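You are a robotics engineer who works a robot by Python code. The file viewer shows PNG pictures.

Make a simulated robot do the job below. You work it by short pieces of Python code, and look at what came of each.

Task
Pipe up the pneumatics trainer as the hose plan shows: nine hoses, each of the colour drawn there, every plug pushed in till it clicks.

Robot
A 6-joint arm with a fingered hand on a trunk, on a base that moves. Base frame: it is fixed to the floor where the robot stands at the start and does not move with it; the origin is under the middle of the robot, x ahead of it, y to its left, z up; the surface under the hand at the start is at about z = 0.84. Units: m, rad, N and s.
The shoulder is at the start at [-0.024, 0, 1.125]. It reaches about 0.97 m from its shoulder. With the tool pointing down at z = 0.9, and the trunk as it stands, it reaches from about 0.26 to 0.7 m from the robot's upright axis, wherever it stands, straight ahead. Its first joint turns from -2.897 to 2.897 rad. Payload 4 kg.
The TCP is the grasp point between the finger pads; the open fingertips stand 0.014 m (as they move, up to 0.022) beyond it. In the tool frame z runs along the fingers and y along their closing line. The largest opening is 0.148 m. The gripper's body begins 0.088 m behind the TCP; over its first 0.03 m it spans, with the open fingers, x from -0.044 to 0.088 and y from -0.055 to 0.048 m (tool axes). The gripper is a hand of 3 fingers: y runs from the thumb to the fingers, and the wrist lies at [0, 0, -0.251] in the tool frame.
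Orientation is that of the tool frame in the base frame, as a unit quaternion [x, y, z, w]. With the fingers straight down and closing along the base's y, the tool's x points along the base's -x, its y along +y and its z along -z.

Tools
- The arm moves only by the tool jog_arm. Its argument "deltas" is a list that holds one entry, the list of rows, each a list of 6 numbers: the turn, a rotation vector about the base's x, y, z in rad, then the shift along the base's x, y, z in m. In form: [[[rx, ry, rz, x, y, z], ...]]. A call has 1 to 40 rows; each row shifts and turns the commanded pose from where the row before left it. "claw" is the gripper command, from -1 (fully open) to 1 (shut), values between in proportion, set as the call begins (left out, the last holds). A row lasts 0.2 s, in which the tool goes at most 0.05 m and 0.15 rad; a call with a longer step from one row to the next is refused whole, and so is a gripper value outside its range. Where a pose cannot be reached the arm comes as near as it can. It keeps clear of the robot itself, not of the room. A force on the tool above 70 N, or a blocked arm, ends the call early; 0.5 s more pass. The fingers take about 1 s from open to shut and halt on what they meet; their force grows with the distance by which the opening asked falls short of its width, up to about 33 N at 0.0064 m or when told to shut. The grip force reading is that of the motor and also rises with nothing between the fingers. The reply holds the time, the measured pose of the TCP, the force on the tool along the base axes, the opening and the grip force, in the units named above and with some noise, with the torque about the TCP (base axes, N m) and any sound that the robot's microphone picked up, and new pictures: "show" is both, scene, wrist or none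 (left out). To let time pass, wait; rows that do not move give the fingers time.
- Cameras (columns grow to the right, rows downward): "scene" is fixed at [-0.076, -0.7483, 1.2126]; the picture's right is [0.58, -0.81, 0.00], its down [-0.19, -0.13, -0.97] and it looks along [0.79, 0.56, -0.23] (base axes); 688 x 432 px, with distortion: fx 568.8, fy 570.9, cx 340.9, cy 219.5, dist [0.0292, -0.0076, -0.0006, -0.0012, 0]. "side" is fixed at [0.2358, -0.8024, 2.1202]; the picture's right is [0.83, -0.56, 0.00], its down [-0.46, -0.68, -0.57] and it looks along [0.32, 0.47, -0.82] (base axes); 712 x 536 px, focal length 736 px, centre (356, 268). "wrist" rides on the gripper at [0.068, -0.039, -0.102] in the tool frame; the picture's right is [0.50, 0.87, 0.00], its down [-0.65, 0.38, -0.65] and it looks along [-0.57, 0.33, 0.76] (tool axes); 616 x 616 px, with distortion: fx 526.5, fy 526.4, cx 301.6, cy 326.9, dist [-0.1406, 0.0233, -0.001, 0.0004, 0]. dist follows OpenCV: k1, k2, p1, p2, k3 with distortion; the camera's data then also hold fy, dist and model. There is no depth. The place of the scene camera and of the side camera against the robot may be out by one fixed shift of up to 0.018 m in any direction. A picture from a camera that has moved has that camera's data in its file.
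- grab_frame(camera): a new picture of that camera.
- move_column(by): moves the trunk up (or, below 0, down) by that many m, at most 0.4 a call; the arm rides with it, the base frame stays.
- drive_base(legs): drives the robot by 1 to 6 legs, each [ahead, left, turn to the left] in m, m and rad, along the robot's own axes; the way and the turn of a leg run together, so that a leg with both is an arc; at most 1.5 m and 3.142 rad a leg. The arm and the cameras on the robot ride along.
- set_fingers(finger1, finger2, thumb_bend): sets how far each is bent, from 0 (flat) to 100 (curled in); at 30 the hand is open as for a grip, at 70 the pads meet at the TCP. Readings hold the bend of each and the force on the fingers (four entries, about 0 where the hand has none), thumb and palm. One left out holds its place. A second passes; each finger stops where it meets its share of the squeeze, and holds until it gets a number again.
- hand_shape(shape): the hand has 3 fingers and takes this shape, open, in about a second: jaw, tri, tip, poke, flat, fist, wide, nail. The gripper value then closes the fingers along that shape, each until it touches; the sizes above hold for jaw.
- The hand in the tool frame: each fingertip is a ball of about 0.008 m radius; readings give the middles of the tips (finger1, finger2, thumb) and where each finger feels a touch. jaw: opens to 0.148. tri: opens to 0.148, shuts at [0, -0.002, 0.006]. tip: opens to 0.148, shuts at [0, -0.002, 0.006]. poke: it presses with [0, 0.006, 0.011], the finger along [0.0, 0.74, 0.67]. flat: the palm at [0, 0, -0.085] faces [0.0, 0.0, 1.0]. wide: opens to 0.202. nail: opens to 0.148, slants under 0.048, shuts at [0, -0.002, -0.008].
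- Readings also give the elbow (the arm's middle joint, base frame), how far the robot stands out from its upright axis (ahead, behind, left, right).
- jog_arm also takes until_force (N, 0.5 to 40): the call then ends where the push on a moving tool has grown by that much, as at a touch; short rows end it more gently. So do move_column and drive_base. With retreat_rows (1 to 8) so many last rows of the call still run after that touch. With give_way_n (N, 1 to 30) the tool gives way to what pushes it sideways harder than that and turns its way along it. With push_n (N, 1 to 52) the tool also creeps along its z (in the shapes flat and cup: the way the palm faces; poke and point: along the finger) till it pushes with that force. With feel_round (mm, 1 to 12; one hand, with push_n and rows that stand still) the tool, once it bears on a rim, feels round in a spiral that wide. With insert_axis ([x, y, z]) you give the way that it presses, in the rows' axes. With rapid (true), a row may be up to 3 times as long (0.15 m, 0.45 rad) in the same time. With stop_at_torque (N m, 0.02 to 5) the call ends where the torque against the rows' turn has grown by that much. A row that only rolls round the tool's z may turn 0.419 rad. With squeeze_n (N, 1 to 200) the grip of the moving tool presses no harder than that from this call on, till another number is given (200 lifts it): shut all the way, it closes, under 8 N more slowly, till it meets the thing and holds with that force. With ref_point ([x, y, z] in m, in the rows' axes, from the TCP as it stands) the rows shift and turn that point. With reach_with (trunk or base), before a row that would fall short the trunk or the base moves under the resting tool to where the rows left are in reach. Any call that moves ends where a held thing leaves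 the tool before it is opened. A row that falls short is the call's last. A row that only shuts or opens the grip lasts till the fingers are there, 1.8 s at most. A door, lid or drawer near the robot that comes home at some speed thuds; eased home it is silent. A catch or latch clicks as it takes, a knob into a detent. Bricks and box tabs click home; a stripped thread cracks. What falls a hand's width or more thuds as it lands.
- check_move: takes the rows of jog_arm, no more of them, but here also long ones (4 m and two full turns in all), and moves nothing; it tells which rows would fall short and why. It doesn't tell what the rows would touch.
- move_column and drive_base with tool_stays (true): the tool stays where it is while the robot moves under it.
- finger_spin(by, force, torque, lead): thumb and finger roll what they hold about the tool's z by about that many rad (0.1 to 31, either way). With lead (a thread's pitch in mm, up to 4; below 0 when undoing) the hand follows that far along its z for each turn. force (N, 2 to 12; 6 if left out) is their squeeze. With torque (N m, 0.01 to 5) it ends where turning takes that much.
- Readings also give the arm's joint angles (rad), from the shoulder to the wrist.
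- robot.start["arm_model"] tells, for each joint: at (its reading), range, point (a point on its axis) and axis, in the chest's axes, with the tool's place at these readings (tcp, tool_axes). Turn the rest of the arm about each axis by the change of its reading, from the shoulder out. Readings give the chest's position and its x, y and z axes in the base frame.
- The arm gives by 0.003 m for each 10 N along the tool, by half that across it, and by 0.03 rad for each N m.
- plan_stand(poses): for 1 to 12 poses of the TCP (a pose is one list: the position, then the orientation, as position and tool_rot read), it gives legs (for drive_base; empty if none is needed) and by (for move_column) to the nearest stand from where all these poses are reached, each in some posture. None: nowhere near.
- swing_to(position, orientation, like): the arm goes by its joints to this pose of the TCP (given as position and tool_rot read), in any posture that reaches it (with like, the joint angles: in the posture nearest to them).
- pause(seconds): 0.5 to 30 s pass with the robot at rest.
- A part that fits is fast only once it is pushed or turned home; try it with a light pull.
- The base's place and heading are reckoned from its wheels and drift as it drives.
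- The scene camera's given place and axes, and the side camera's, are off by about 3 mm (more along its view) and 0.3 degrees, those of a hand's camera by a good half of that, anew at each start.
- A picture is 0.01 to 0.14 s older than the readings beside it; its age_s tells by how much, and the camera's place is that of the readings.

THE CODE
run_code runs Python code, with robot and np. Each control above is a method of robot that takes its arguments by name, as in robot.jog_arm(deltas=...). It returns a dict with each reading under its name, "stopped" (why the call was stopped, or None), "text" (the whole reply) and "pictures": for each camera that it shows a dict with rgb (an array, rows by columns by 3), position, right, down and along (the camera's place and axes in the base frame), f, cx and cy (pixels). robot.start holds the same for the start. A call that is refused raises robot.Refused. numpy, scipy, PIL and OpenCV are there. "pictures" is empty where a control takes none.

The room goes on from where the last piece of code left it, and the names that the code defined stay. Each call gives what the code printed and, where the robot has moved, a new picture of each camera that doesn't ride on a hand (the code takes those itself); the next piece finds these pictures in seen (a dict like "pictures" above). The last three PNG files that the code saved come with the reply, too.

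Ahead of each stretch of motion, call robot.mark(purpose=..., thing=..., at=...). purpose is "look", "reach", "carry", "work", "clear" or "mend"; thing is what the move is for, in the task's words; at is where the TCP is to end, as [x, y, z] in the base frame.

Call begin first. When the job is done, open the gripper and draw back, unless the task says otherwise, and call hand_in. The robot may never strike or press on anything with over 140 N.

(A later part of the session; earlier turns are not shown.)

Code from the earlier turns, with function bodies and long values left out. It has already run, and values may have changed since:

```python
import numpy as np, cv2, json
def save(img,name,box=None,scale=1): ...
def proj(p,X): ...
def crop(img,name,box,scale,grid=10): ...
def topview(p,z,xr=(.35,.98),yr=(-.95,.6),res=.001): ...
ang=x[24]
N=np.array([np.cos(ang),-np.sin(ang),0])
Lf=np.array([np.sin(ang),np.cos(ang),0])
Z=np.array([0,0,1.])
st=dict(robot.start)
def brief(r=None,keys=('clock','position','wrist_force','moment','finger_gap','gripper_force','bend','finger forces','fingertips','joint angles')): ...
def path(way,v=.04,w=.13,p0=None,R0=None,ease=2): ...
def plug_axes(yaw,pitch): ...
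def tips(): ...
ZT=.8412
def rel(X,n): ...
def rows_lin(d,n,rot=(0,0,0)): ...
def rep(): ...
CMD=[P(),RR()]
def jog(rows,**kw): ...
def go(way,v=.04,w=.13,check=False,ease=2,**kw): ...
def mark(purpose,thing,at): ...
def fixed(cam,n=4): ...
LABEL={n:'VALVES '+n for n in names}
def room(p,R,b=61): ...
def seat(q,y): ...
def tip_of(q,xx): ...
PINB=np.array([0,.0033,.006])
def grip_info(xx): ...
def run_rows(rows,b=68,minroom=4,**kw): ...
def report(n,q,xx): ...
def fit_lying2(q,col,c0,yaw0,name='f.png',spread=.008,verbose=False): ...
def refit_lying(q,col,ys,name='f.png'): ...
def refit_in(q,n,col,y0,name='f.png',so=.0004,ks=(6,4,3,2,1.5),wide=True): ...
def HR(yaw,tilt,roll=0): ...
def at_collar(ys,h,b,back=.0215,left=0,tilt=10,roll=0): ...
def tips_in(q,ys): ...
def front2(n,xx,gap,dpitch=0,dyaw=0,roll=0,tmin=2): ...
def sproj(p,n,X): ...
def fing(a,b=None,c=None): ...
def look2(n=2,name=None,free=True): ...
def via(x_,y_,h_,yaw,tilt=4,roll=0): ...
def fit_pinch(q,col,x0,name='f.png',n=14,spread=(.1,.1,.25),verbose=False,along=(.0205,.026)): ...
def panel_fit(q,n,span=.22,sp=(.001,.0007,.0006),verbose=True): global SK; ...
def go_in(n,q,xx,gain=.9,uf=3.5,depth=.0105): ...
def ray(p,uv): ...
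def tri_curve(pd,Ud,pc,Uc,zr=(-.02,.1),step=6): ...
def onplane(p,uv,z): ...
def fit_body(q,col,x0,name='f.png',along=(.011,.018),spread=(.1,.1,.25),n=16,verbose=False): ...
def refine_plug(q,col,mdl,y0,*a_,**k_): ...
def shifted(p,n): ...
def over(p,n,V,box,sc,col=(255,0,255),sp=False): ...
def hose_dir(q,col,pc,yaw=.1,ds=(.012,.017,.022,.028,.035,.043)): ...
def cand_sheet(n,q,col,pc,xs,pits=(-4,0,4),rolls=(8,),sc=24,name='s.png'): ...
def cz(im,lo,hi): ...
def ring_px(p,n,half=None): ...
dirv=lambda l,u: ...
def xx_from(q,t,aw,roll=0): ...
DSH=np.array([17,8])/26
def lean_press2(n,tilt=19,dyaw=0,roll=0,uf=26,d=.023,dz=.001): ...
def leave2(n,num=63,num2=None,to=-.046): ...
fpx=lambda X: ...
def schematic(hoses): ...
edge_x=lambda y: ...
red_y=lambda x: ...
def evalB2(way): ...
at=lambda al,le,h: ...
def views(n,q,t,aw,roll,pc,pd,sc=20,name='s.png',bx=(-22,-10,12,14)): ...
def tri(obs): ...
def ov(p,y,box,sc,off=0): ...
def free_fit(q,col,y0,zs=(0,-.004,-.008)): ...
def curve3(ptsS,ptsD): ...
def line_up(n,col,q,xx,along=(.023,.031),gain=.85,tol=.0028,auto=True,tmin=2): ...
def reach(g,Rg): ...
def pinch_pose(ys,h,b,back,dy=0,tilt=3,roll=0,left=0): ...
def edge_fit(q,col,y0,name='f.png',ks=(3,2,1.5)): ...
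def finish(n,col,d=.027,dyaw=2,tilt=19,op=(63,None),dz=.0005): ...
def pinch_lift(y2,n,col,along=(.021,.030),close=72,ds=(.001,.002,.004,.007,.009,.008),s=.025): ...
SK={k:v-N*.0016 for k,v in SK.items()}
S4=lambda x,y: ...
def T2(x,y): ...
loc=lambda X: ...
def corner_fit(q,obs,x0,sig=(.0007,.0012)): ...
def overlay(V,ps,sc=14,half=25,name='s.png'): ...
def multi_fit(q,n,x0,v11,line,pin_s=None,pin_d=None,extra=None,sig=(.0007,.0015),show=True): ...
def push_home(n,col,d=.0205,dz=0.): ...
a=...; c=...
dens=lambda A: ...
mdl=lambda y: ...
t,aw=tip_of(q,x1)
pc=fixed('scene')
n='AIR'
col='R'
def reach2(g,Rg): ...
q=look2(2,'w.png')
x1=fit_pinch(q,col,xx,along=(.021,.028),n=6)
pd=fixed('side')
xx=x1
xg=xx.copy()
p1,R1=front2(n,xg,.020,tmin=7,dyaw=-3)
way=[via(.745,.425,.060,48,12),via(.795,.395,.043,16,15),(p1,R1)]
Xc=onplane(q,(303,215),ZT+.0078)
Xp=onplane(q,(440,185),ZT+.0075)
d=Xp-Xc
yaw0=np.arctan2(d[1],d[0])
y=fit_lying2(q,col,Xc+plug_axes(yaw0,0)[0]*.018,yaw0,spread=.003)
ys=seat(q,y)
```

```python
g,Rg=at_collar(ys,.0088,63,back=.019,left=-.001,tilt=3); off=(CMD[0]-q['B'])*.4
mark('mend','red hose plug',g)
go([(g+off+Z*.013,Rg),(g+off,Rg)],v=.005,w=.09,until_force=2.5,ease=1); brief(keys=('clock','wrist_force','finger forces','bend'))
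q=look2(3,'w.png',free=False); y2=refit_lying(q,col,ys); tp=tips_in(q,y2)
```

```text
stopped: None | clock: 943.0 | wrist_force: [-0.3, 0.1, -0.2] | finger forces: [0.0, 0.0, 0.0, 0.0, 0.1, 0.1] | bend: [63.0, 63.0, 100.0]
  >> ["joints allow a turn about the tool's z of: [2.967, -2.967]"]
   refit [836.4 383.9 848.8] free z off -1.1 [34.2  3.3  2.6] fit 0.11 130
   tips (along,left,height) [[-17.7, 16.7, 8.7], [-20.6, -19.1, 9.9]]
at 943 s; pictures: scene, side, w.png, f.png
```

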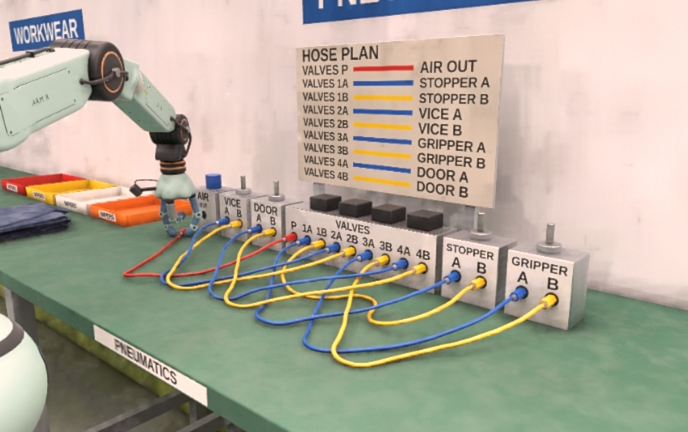

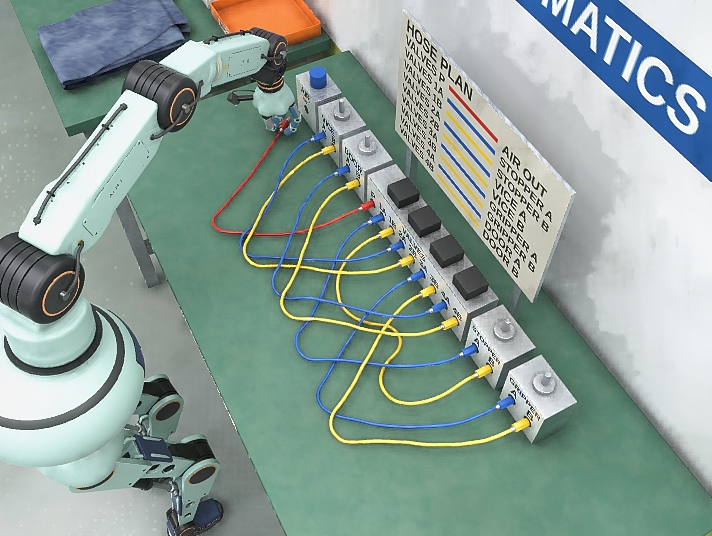

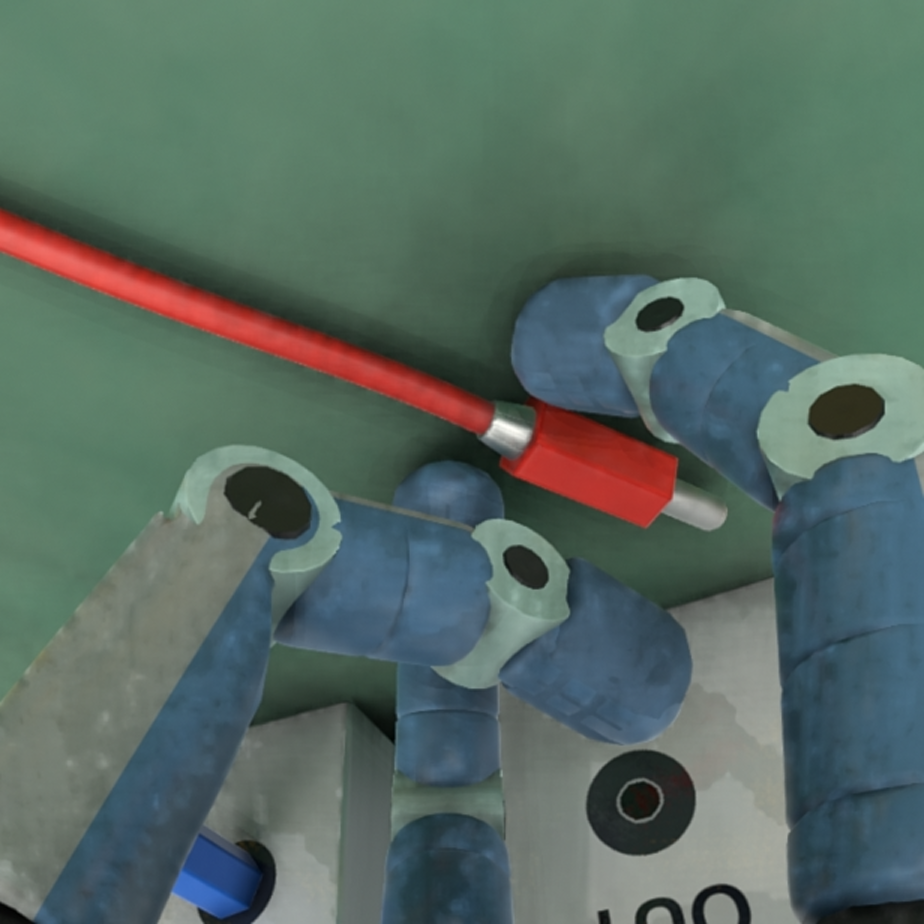

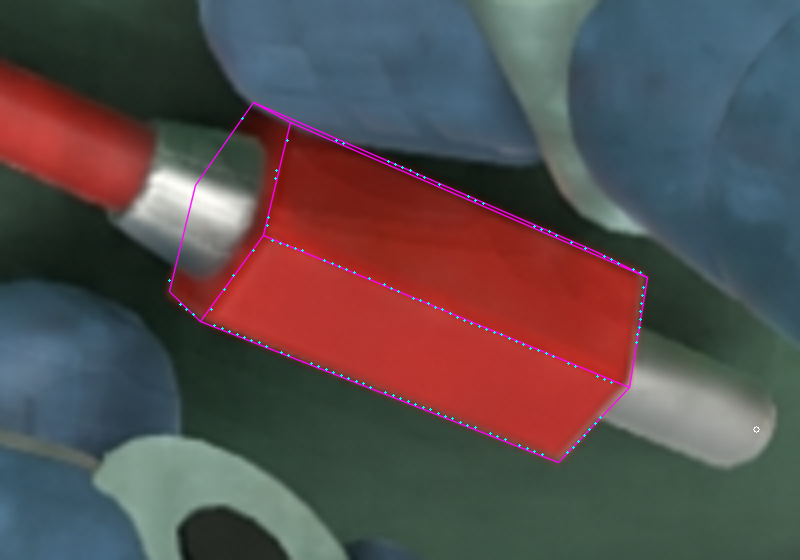

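```python
q,xx=pinch_lift(y2,n,col,(.021,.030),ds=(.001,.002,.004,.006,.006)); grip_info(xx); print(st['fingertips'],st['finger forces'])
```

```text
[[0.0086, 0.0036, 0.0052], [-0.0084, 0.0029, 0.0055], [-0.0005, 0.0279, -0.0386]] 8.5 [0.0, 0.0, 0.0, 0.0, 0.0, 0.1] [-0.5, 0.6, -0.5]
stopped: None | clock: 945.6 | position: [0.8128, 0.3651, 0.8749] | wrist_force: [0.1, -0.2, -1.8] | bend: [70.0, 70.0, 100.0] | finger forces: [0.0, 0.0, 0.0, 0.0, 0.0, 0.0] | fingertips: [[0.0086, 0.0036, 0.0052], [-0.0084, 0.0029, 0.0055], [-0.0005, 0.0279, -0.0386]]
  >> ["joints allow a turn about the tool's z of: [2.967, -2.967]"]
half gap 8.5
   pinch fit: along,left,up [22.8  0.5 -2. ] yaw,pitch,roll [-0.3  1.4  3.5] fit 0.06 54 cost 839 sd [0.6 0.5 0.8 0.5 0.7 0.9]
   grip along,below 22.8 2.1
[[0.0086, 0.0036, 0.0052], [-0.0084, 0.0029, 0.0055], [-0.0005, 0.0279, -0.0386]] [0.0, 0.0, 0.0, 0.0, 0.0, 0.0]
at 946 s; pictures: scene, side, w.png, f.png
```

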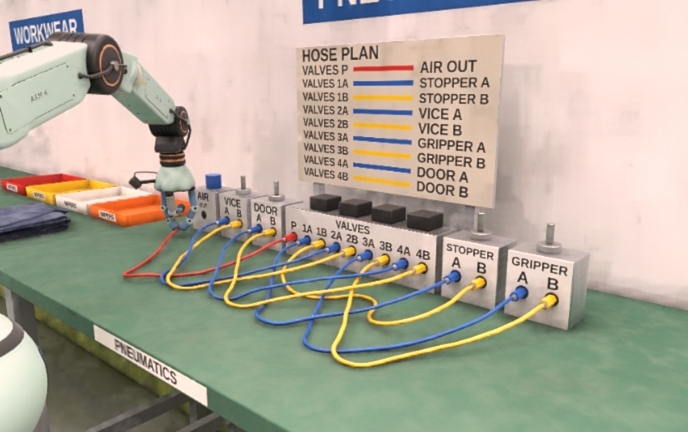

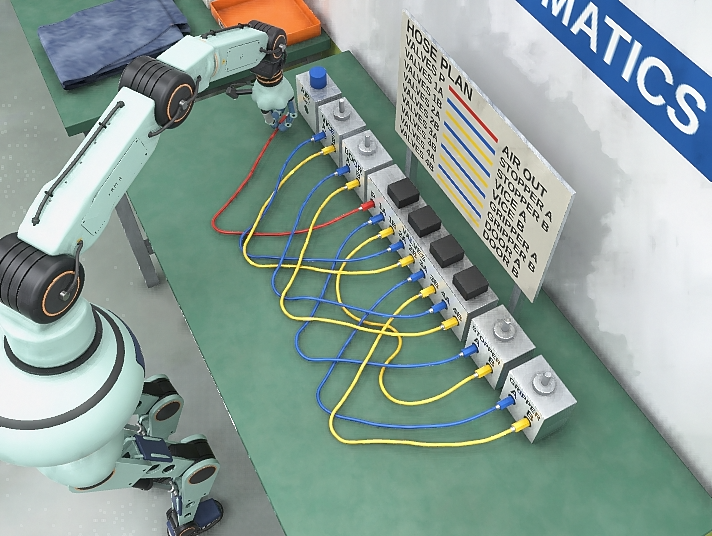

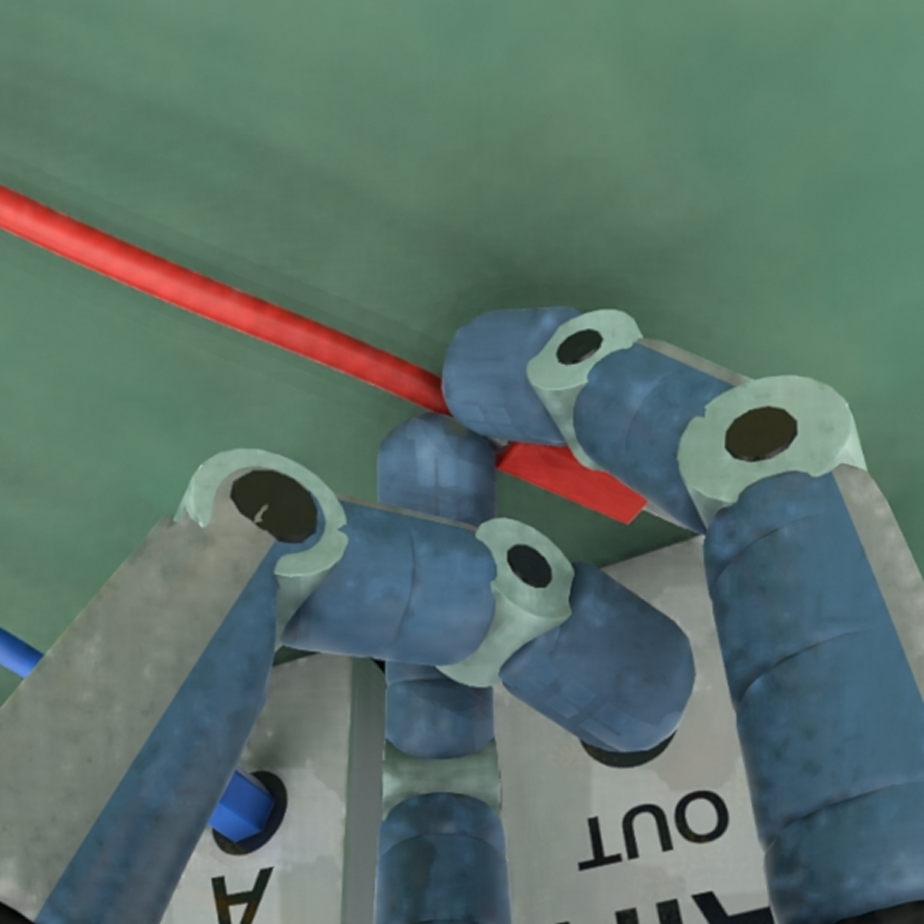

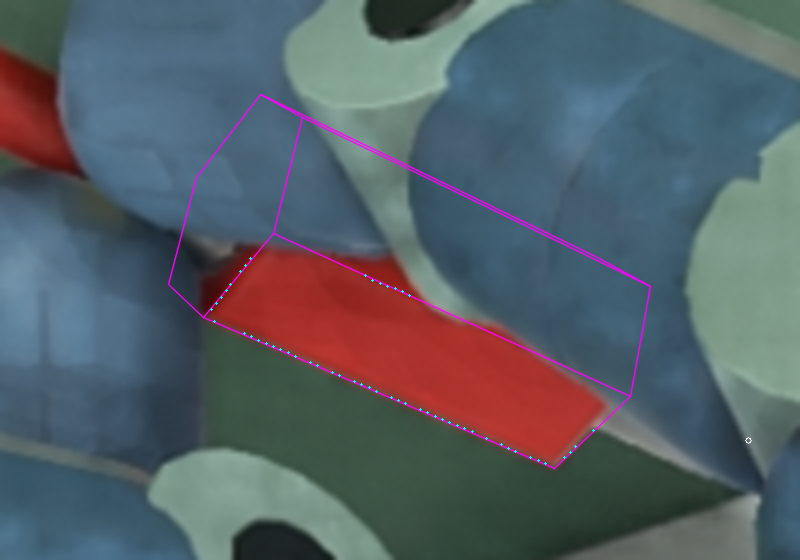

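```python
PSH=np.array([-.0032,.0009,.0005]); panel_fit(q,n)
p1,R1=front2(n,xx,.008,tmin=3,dyaw=-3); print(np.degrees(np.arcsin(R1[:,2]@N)))
way=[via(.823,.372,.041,10,3),(p1,R1)]
mark('carry','plug to '+LABEL[n],p1)
r=run_rows(path(way,.007,.08,p0=CMD[0],R0=CMD[1]),b=69)
q=look2(3,'w.png'); panel_fit(q,n); x1=fit_pinch(q,col,xx,along=(.021,.026),n=8); print(st['fingertips'])
if x1 is not None:
    report(n,q,x1); pc=fixed('scene',6); pd=fixed('side',6); t,aw=tip_of(q,x1); V=views(n,q,t,aw,x1[5],pc,pd,sc=18,bx=(-28,-12,10,14))
```

```text
ring arcs {'AIR': 25, 'VA': 51} shift [-3.3  0.9  0.2]
2.9958848506719575
11 rows, least room 32.8 every row is in reach
stopped: None | clock: 948.1 | wrist_force: [0.3, -0.4, 0.1] | bend: [70.0, 70.0, 100.0] | finger forces: [0.1, 0.0, 0.1, 0.0, 0.0, 0.0] | fingertips: [[0.0079, 0.0027, 0.0053], [-0.0084, 0.0029, 0.0055], [-0.0005, 0.0279, -0.0386]] | joint angles: [-0.475, 1.119, 0.0, 0.649, -0.098, 1.218, 0.67]
  >> ["joints allow a turn about the tool's z of: [2.269, -3.665]"]
   ring arcs {'AIR': 9, 'VA': 18, 'DA': 20} shift [-3.6  0.8 -0.1]
   pinch fit: along,left,up [26.   0.4 -1. ] yaw,pitch,roll [-1.2  8.1  9.8] fit 0.07 42 cost 1058 sd [0.5 0.4 0.7 0.6 0.8 0.8]
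[[0.0079, 0.0027, 0.0053], [-0.0084, 0.0029, 0.0055], [-0.0005, 0.0279, -0.0386]]
tip rel AIR [-5.9  0.1 -6.2] meets face at [-0.1 -6.7] dir left,up deg [-1.7 -5.4] room 33.1
   grip along,below 26.0 1.1
   px per mm: Z [-0.4 -6.9] L [-4.2 -1. ] N [ 5.9 -1.2] tip ball at (np.int64(470), np.int64(283))
   px per mm: Z [-0.4 -5.6] L [-3.2 -4.6] N [ 6.8 -2.4] tip ball at (np.int64(461), np.int64(281))
at 948 s; pictures: scene, side, w.png, s.png, f.png
```

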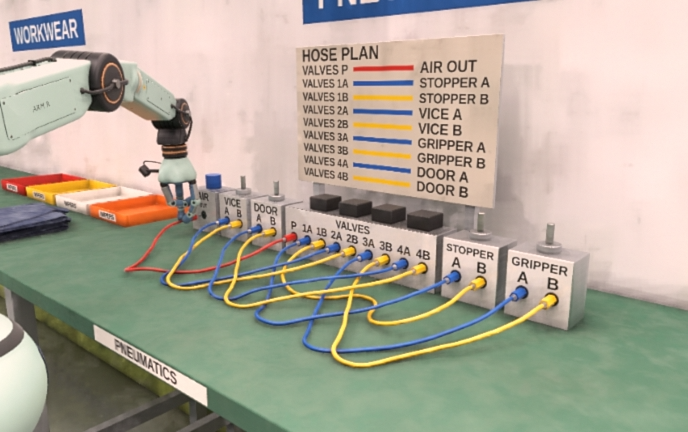

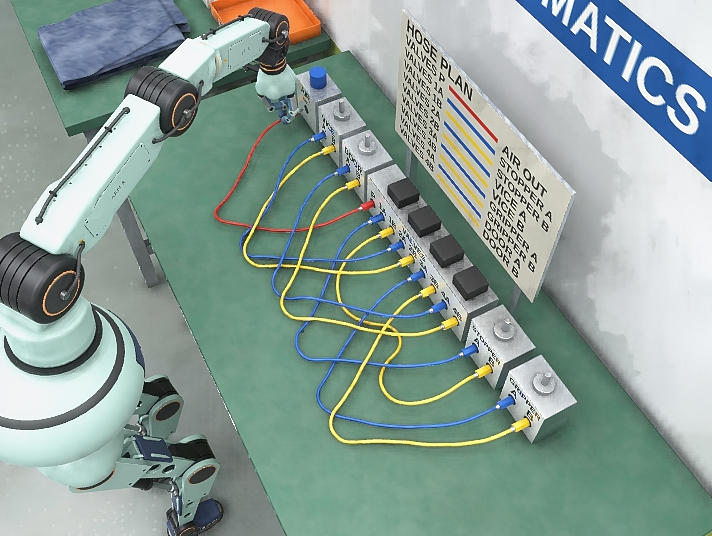

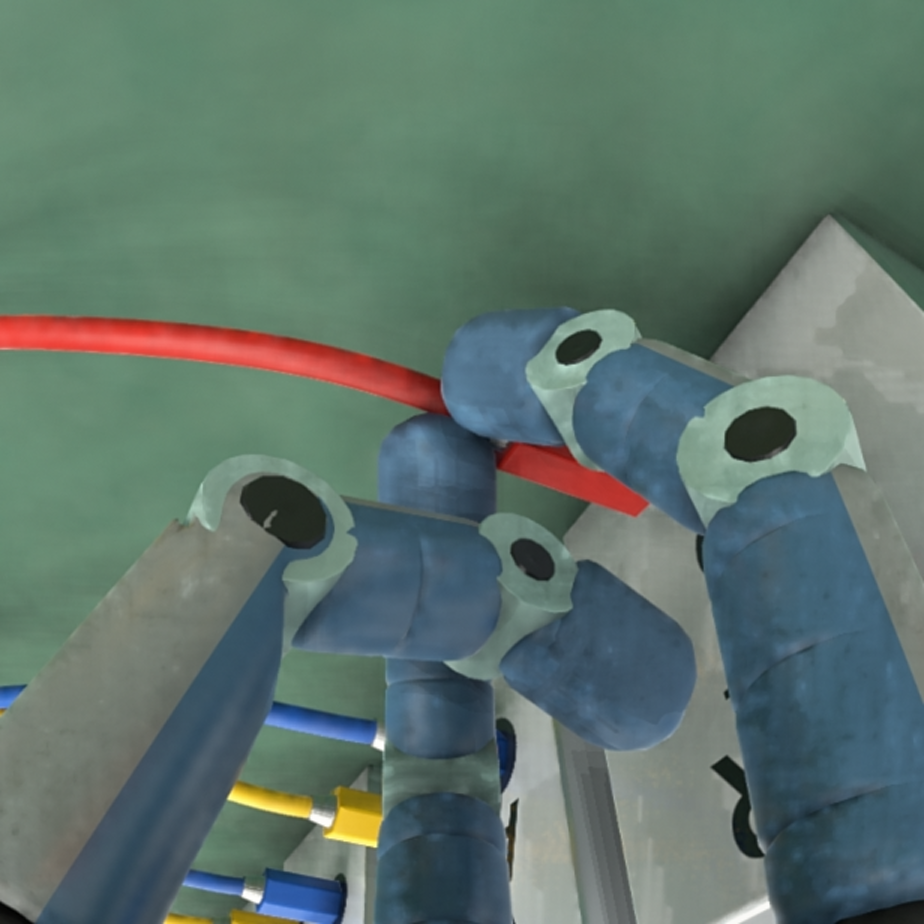

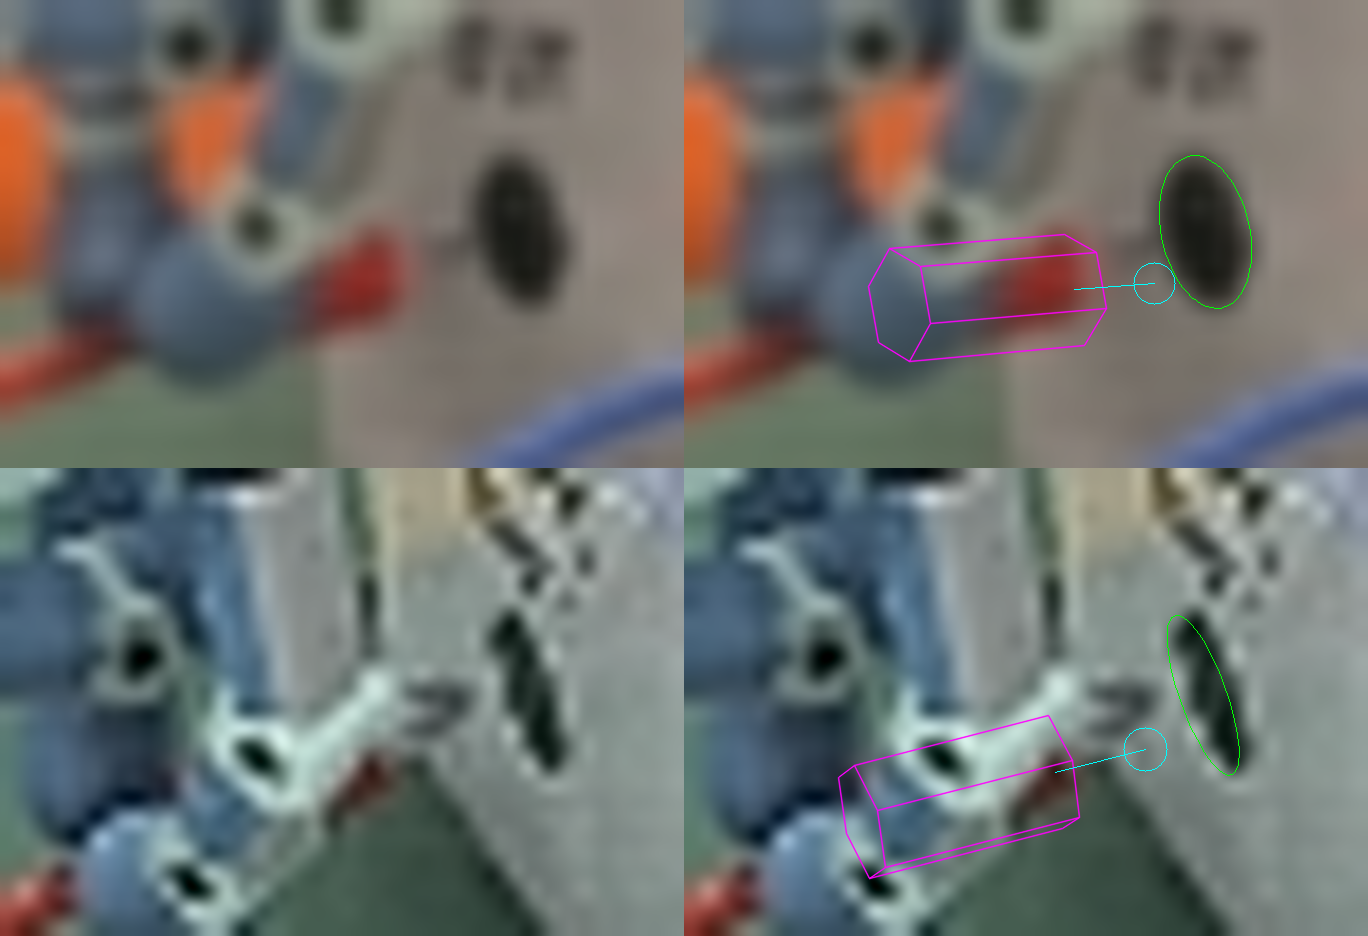

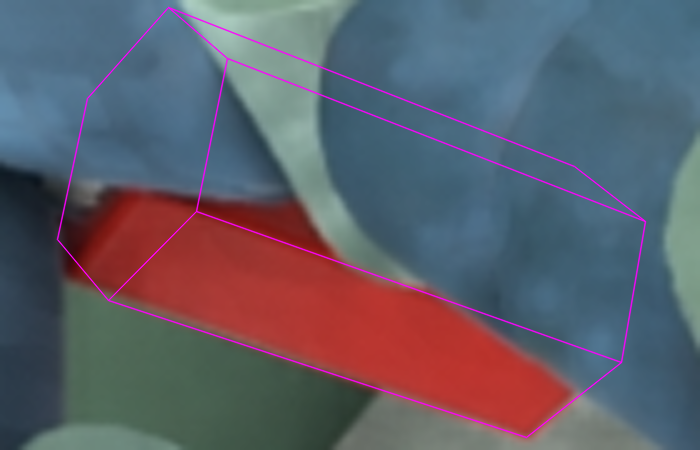

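```python
b0=t-aw*.003
ps=sproj(pc,n,b0)[0]+np.array([-15,-28])/18; pdd=proj(pd,b0)[0]+DSH+np.array([-15,-42])/18
save(crop(q['rgb'],None,(300,270,460,370),7,10),'d.png')
xa=fit_pinch(q,col,np.r_[xx[:3],-.07,.02,.15],along=(.0215,.024),n=12,spread=(.04,.05,.12)); report(n,q,xa)
y,m_=multi_fit(q,n,xa,np.array((334.0,311.5)),(425,343.),pin_s=ps,pin_d=pdd)
t,aw=tip_of(q,xa); V=views(n,q,t,aw,xa[5],pc,pd,sc=18,bx=(-28,-12,10,14))
```

```text
pinch fit: along,left,up [23.2  0.5 -1.2] yaw,pitch,roll [-5.2  2.3 11.6] fit 0.09 49 cost 1098 sd [0.5 0.5 0.8 0.5 0.6 0.7]
tip rel AIR [-8.4  4.  -0.7] meets face at [ 4.4 -0.6] dir left,up deg [2.4 0.4] room 33.1
   grip along,below 23.2 1.3
along,left,up [24.  -0.2 -2.6] [-4.5  1.8 -2. ] cost 6.46 [ 0.6  0.  -0.8  0.8 -1.5 -0.3 -0.8  1.6  0.3  1.8 -0.  -1.6]
   tip sd [0.4 0.4 0.5]
tip rel AIR [-7.5  2.7 -1.7] meets face at [ 2.9 -1.6] dir left,up deg [1.6 0.9] room 33.1
   grip along,below 24.0 2.6
   px per mm: Z [-0.4 -6.9] L [-4.2 -1. ] N [ 6.  -1.2] tip ball at (np.int64(437), np.int64(246))
   px per mm: Z [-0.4 -5.6] L [-3.2 -4.6] N [ 6.8 -2.4] tip ball at (np.int64(429), np.int64(241))
at 948 s; pictures: d.png, s.png, f.png
```

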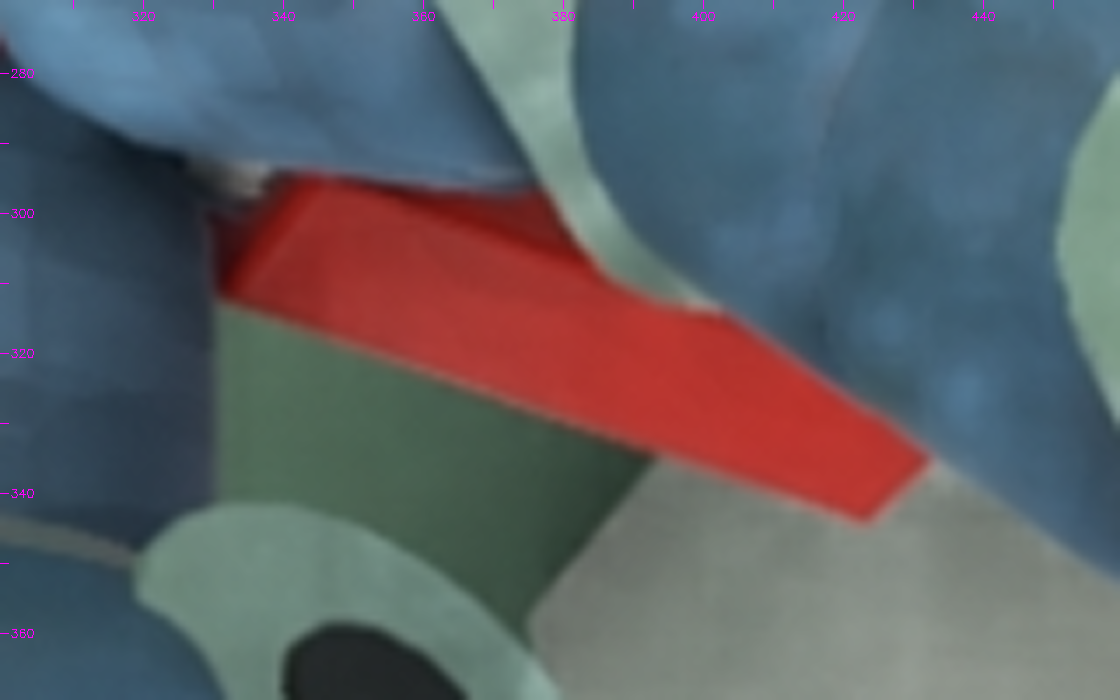

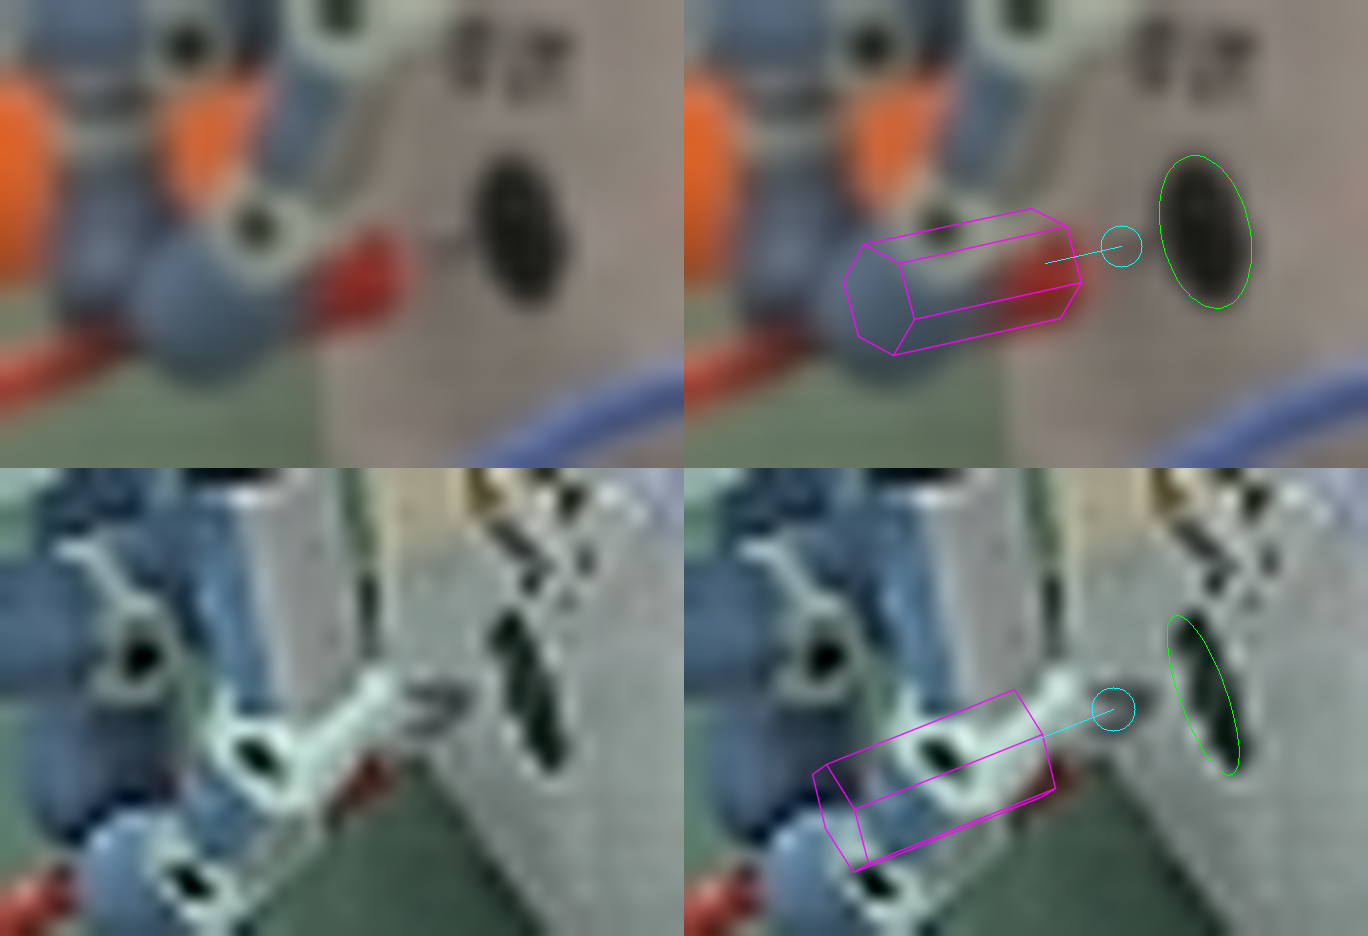

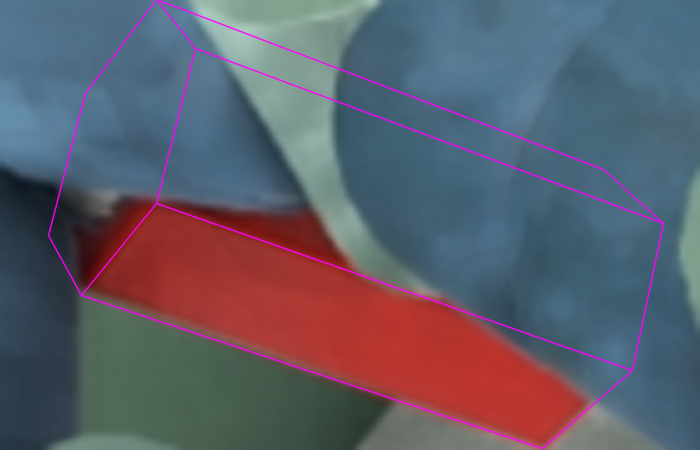

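```python
xx=xa*.35+y*.65; xx[5]=xa[5]; report(n,q,xx)
dep=go_in(n,q,xx,gain=1.)
q=look2(3,'w.png',free=False); panel_fit(q,n); x2=fit_pinch(q,col,xx,along=(.020,.024),n=8,spread=(.04,.05,.1))
if x2 is not None:
    report(n,q,x2); pc=fixed('scene',6); pd=fixed('side',6); t,aw=tip_of(q,x2); V=views(n,q,t,aw,x2[5],pc,pd,sc=18,bx=(-28,-12,10,14))
```

```text
tip rel AIR [-7.8  3.1 -1.3] meets face at [ 3.4 -1.2] dir left,up deg [1.9 0.7] room 33.1
   grip along,below 23.7 2.1
stopped: stopped in row 9: the force on the tool changed by as much as was asked; the commanded pose now lies on the row's line, as far along as the tool got | clock: 950.6 | wrist_force: [-4.2, 2.1, 0.1] | bend: [73.0, 67.0, 100.0] | finger forces: [4.1, 0.0, 0.0, 0.1, 0.0, 0.0] | fingertips: [[0.0009, 0.003, 0.0031], [-0.013, 0.0028, 0.0065], [-0.0005, 0.0279, -0.0386]]
  >> ['touch: [[0.0008, 0.0098, 0.0065], -, -]', "joints allow a turn about the tool's z of: [2.269, -3.665]", "stopped in row 9: the force on the tool changed by as much as was asked; the commanded pose now lies on the row's line, as far along as the tool got"]
   tips rel [-46.9  -6.3   1.9] thumb [-23.7  -1.8  46.4] F(N,L,Z) [-4.4  1.6  0.1]
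   depth by travel 7.9
   ring arcs {'AIR': 13, 'DA': 17} shift [-3.3  0.8 -0. ]
no plug in hand
at 951 s; pictures: scene, side, w.png, f.png
```

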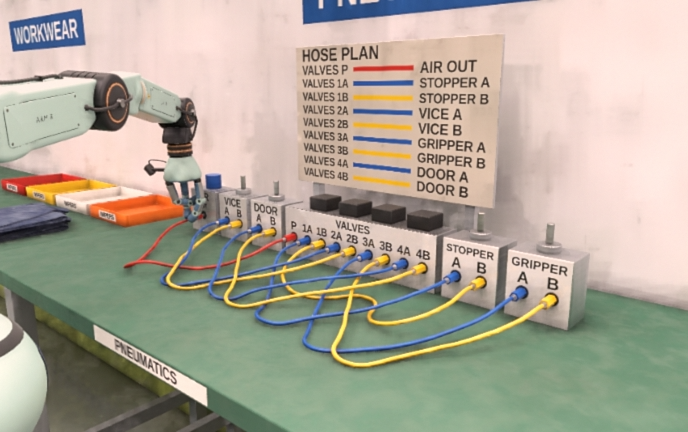

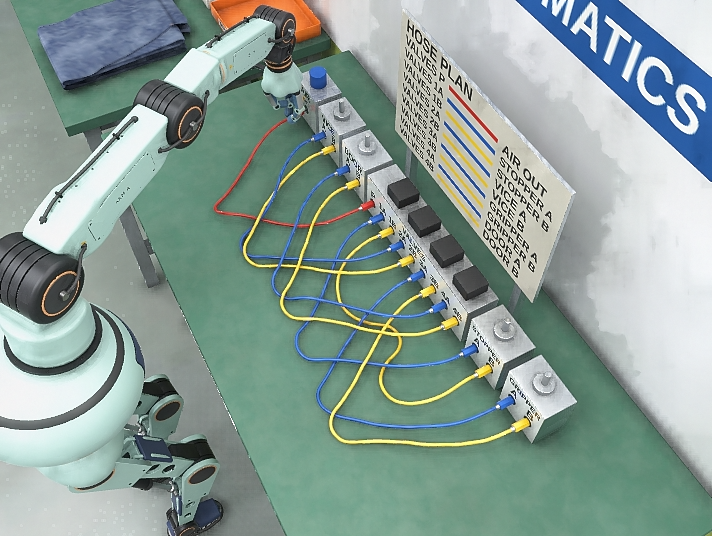

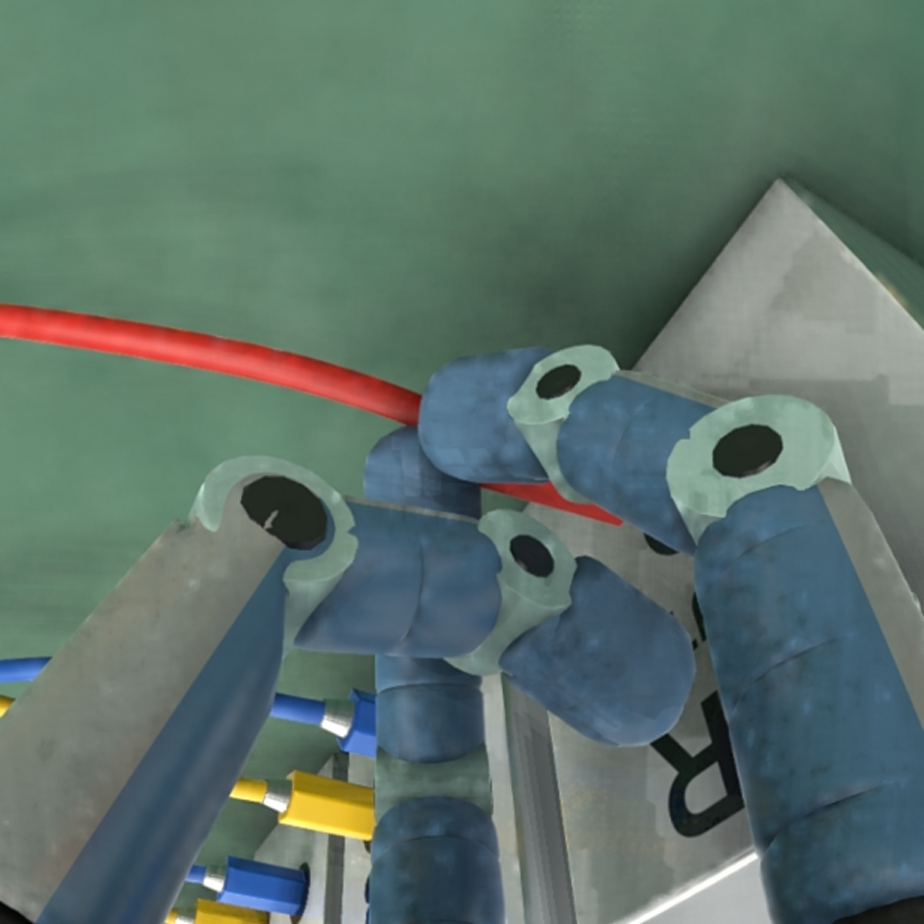

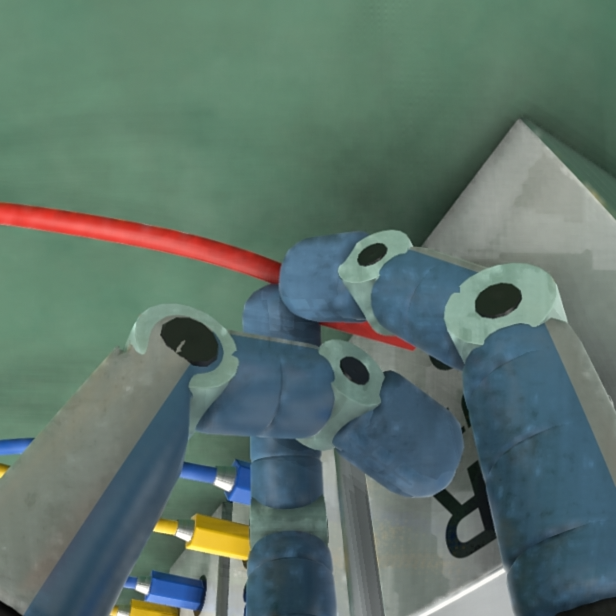

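```python
pc=fixed('scene',8); pd=fixed('side',8)
tt=SK[n]+N*.004; aw=plug_axes(-ang+.1,0.03)[0]; V=views(n,q,tt,aw,.2,pc,pd,sc=20,bx=(-24,-11,9,13))
save(crop(q['rgb'],None,(270,250,480,390),5,10),'d.png')
```

```text
px per mm: Z [-0.5 -7.6] L [-4.6 -1.1] N [ 6.5 -1.3] tip ball at (np.int64(507), np.int64(237))
   px per mm: Z [-0.4 -6.3] L [-3.6 -5.1] N [ 7.5 -2.7] tip ball at (np.int64(507), np.int64(230))
at 951 s; pictures: s.png, f.png, d.png
```

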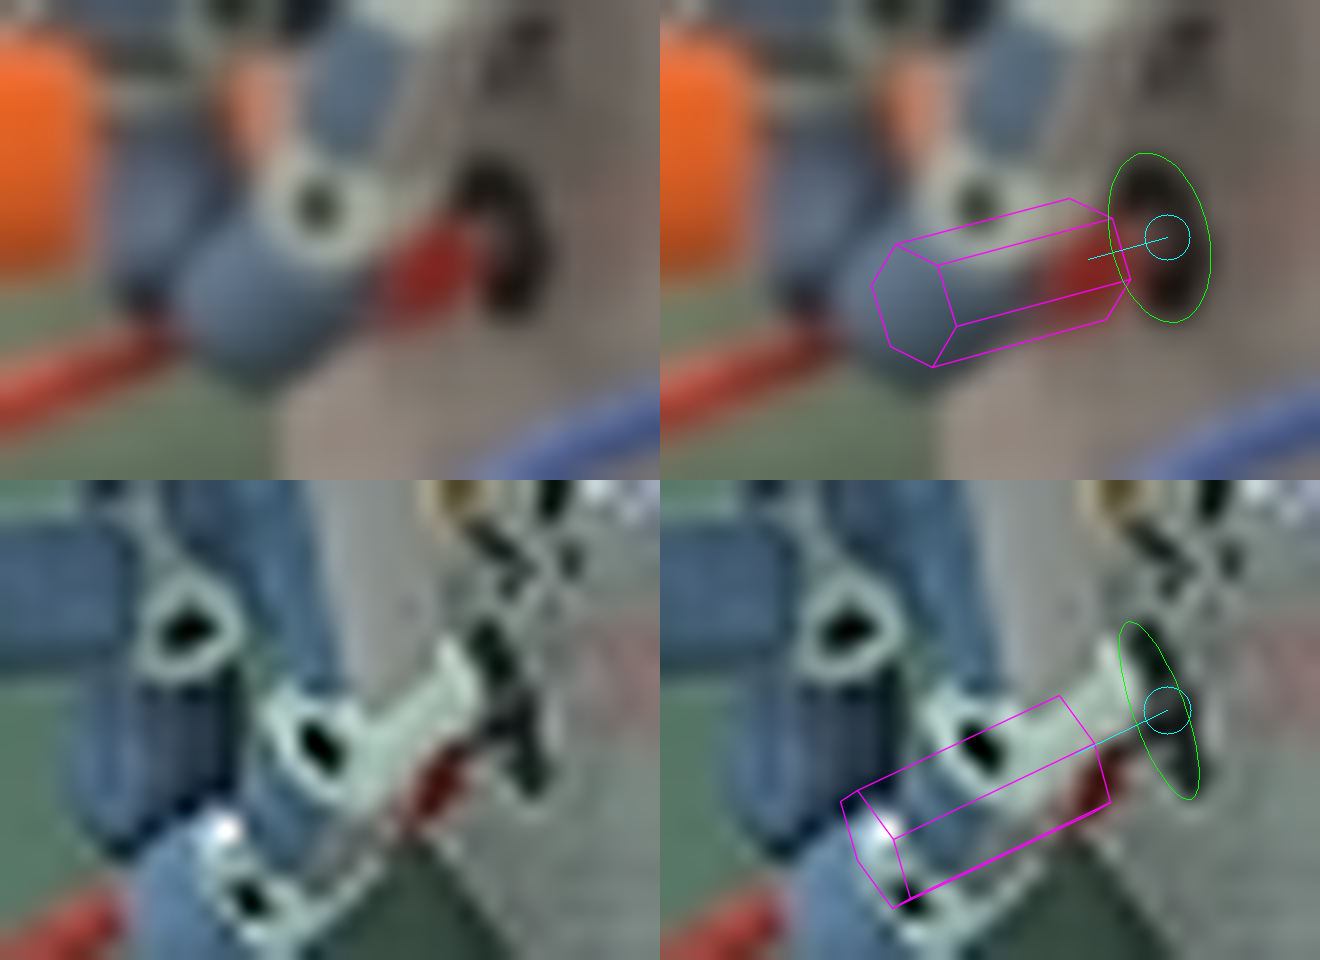

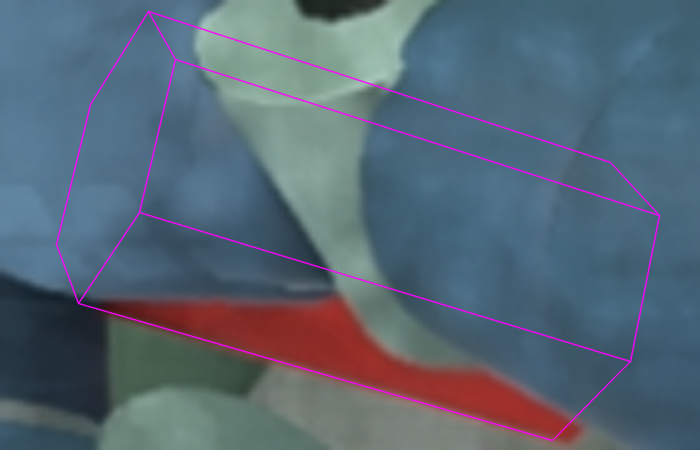

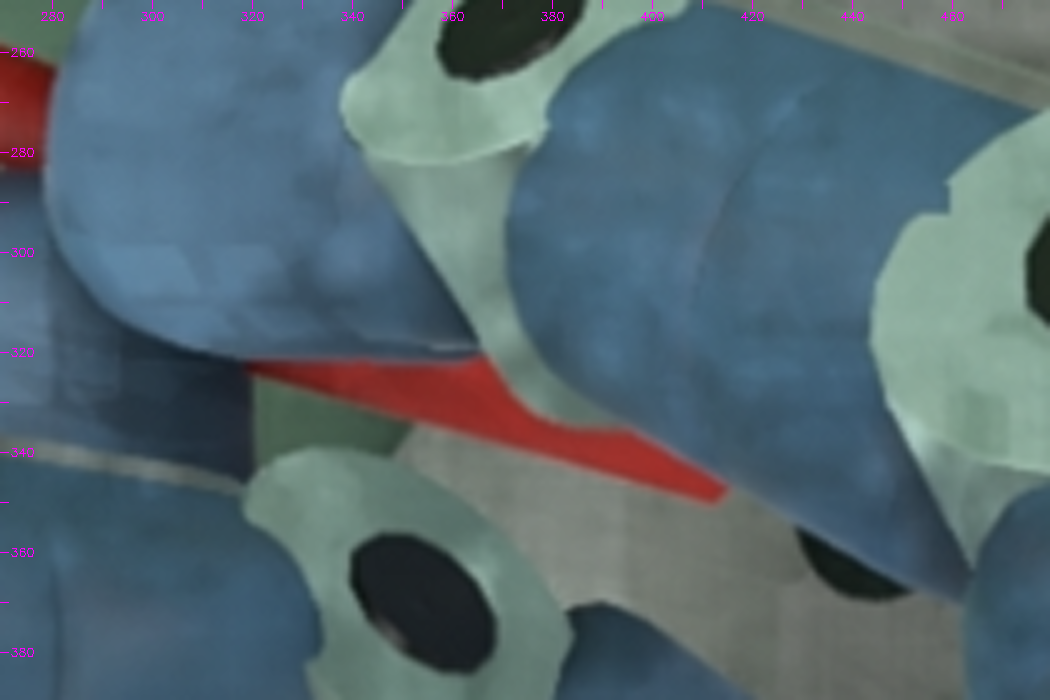

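```python
mid=np.array(st['fingertips'])[:2].mean(0); T0=CMD[0]+CMD[1]@mid; R1=HR(-np.degrees(ang)-1,20,0)
p1=T0+N*.002+Lf*.0022-Z*.0003-R1@mid
rows=path([(p1,R1)],.004,.07,p0=CMD[0],R0=CMD[1],ease=0); print(robot.check_move(deltas=[rows+rows_lin(N*.026,6)])['text'].split('\n')[0])
mark('work','plug into '+LABEL[n],p1+N*.01)
r=jog(rows,until_force=10); brief(keys=('clock','wrist_force','bend','finger forces','fingertips')); rep()
q=look2(3,'w.png',free=False); panel_fit(q,n); print([(rel(t_,n)*1e3).round(1) for t_ in tips()],'PINB',(rel(CMD[0]+CMD[1]@PINB,n)*1e3).round(1))
y,c,a=refit_in(q,n,col,[.007,.03,.03,.2,0,0],wide=False); print('rear',(rel(c-a*.014,n)*1e3).round(1))
```

```text
every row is in reach
stopped: None | clock: 952.4 | wrist_force: [-6.7, 0.2, 0.6] | bend: [70.0, 74.0, 100.0] | finger forces: [0.0, 10.7, 0.0, 0.1, 0.0, 0.0] | fingertips: [[0.0089, -0.0001, 0.0048], [0.001, 0.0016, 0.0008], [-0.0005, 0.0279, -0.0386]]
  >> ['touch: [-, [0.0018, 0.0053, 0.0053], -]', "joints allow a turn about the tool's z of: [2.094, -3.84]"]
   tips rel [-50.6   3.7   3.2] thumb [-39.3  -2.1  51.4] F(N,L,Z) [-6.7 -0.5  0.6]
   ring arcs {'AIR': 3, 'VB': 38, 'DA': 25} shift [-5.1 -0.5 -0.3]
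[array([-48.8,   9. ,   1.3]), array([-48.8,   1.1,   5.6]), array([-37.5,  -0.8,  51.7])] PINB [-42.5   3.2   0.8]
Traceback (most recent call last):
  File "code455", line 7, in <module>
    y,c,a=refit_in(q,n,col,[.007,.03,.03,.2,0,0],wide=False); print('rear',(rel(c-a*.014,n)*1e3).round(1))
          ~~~~~~~~^^^^^^^^^^^^^^^^^^^^^^^^^^^^^^^^^^^^^^^^^^
  File "code129", line 10, in refit_in
    y,O,md,sd=b[1]; y[3]=(y[3]+np.pi/6)%(np.pi/3)-np.pi/6
              ~^^^
TypeError: 'NoneType' object is not subscriptable
at 953 s; pictures: scene, side, w.png
```

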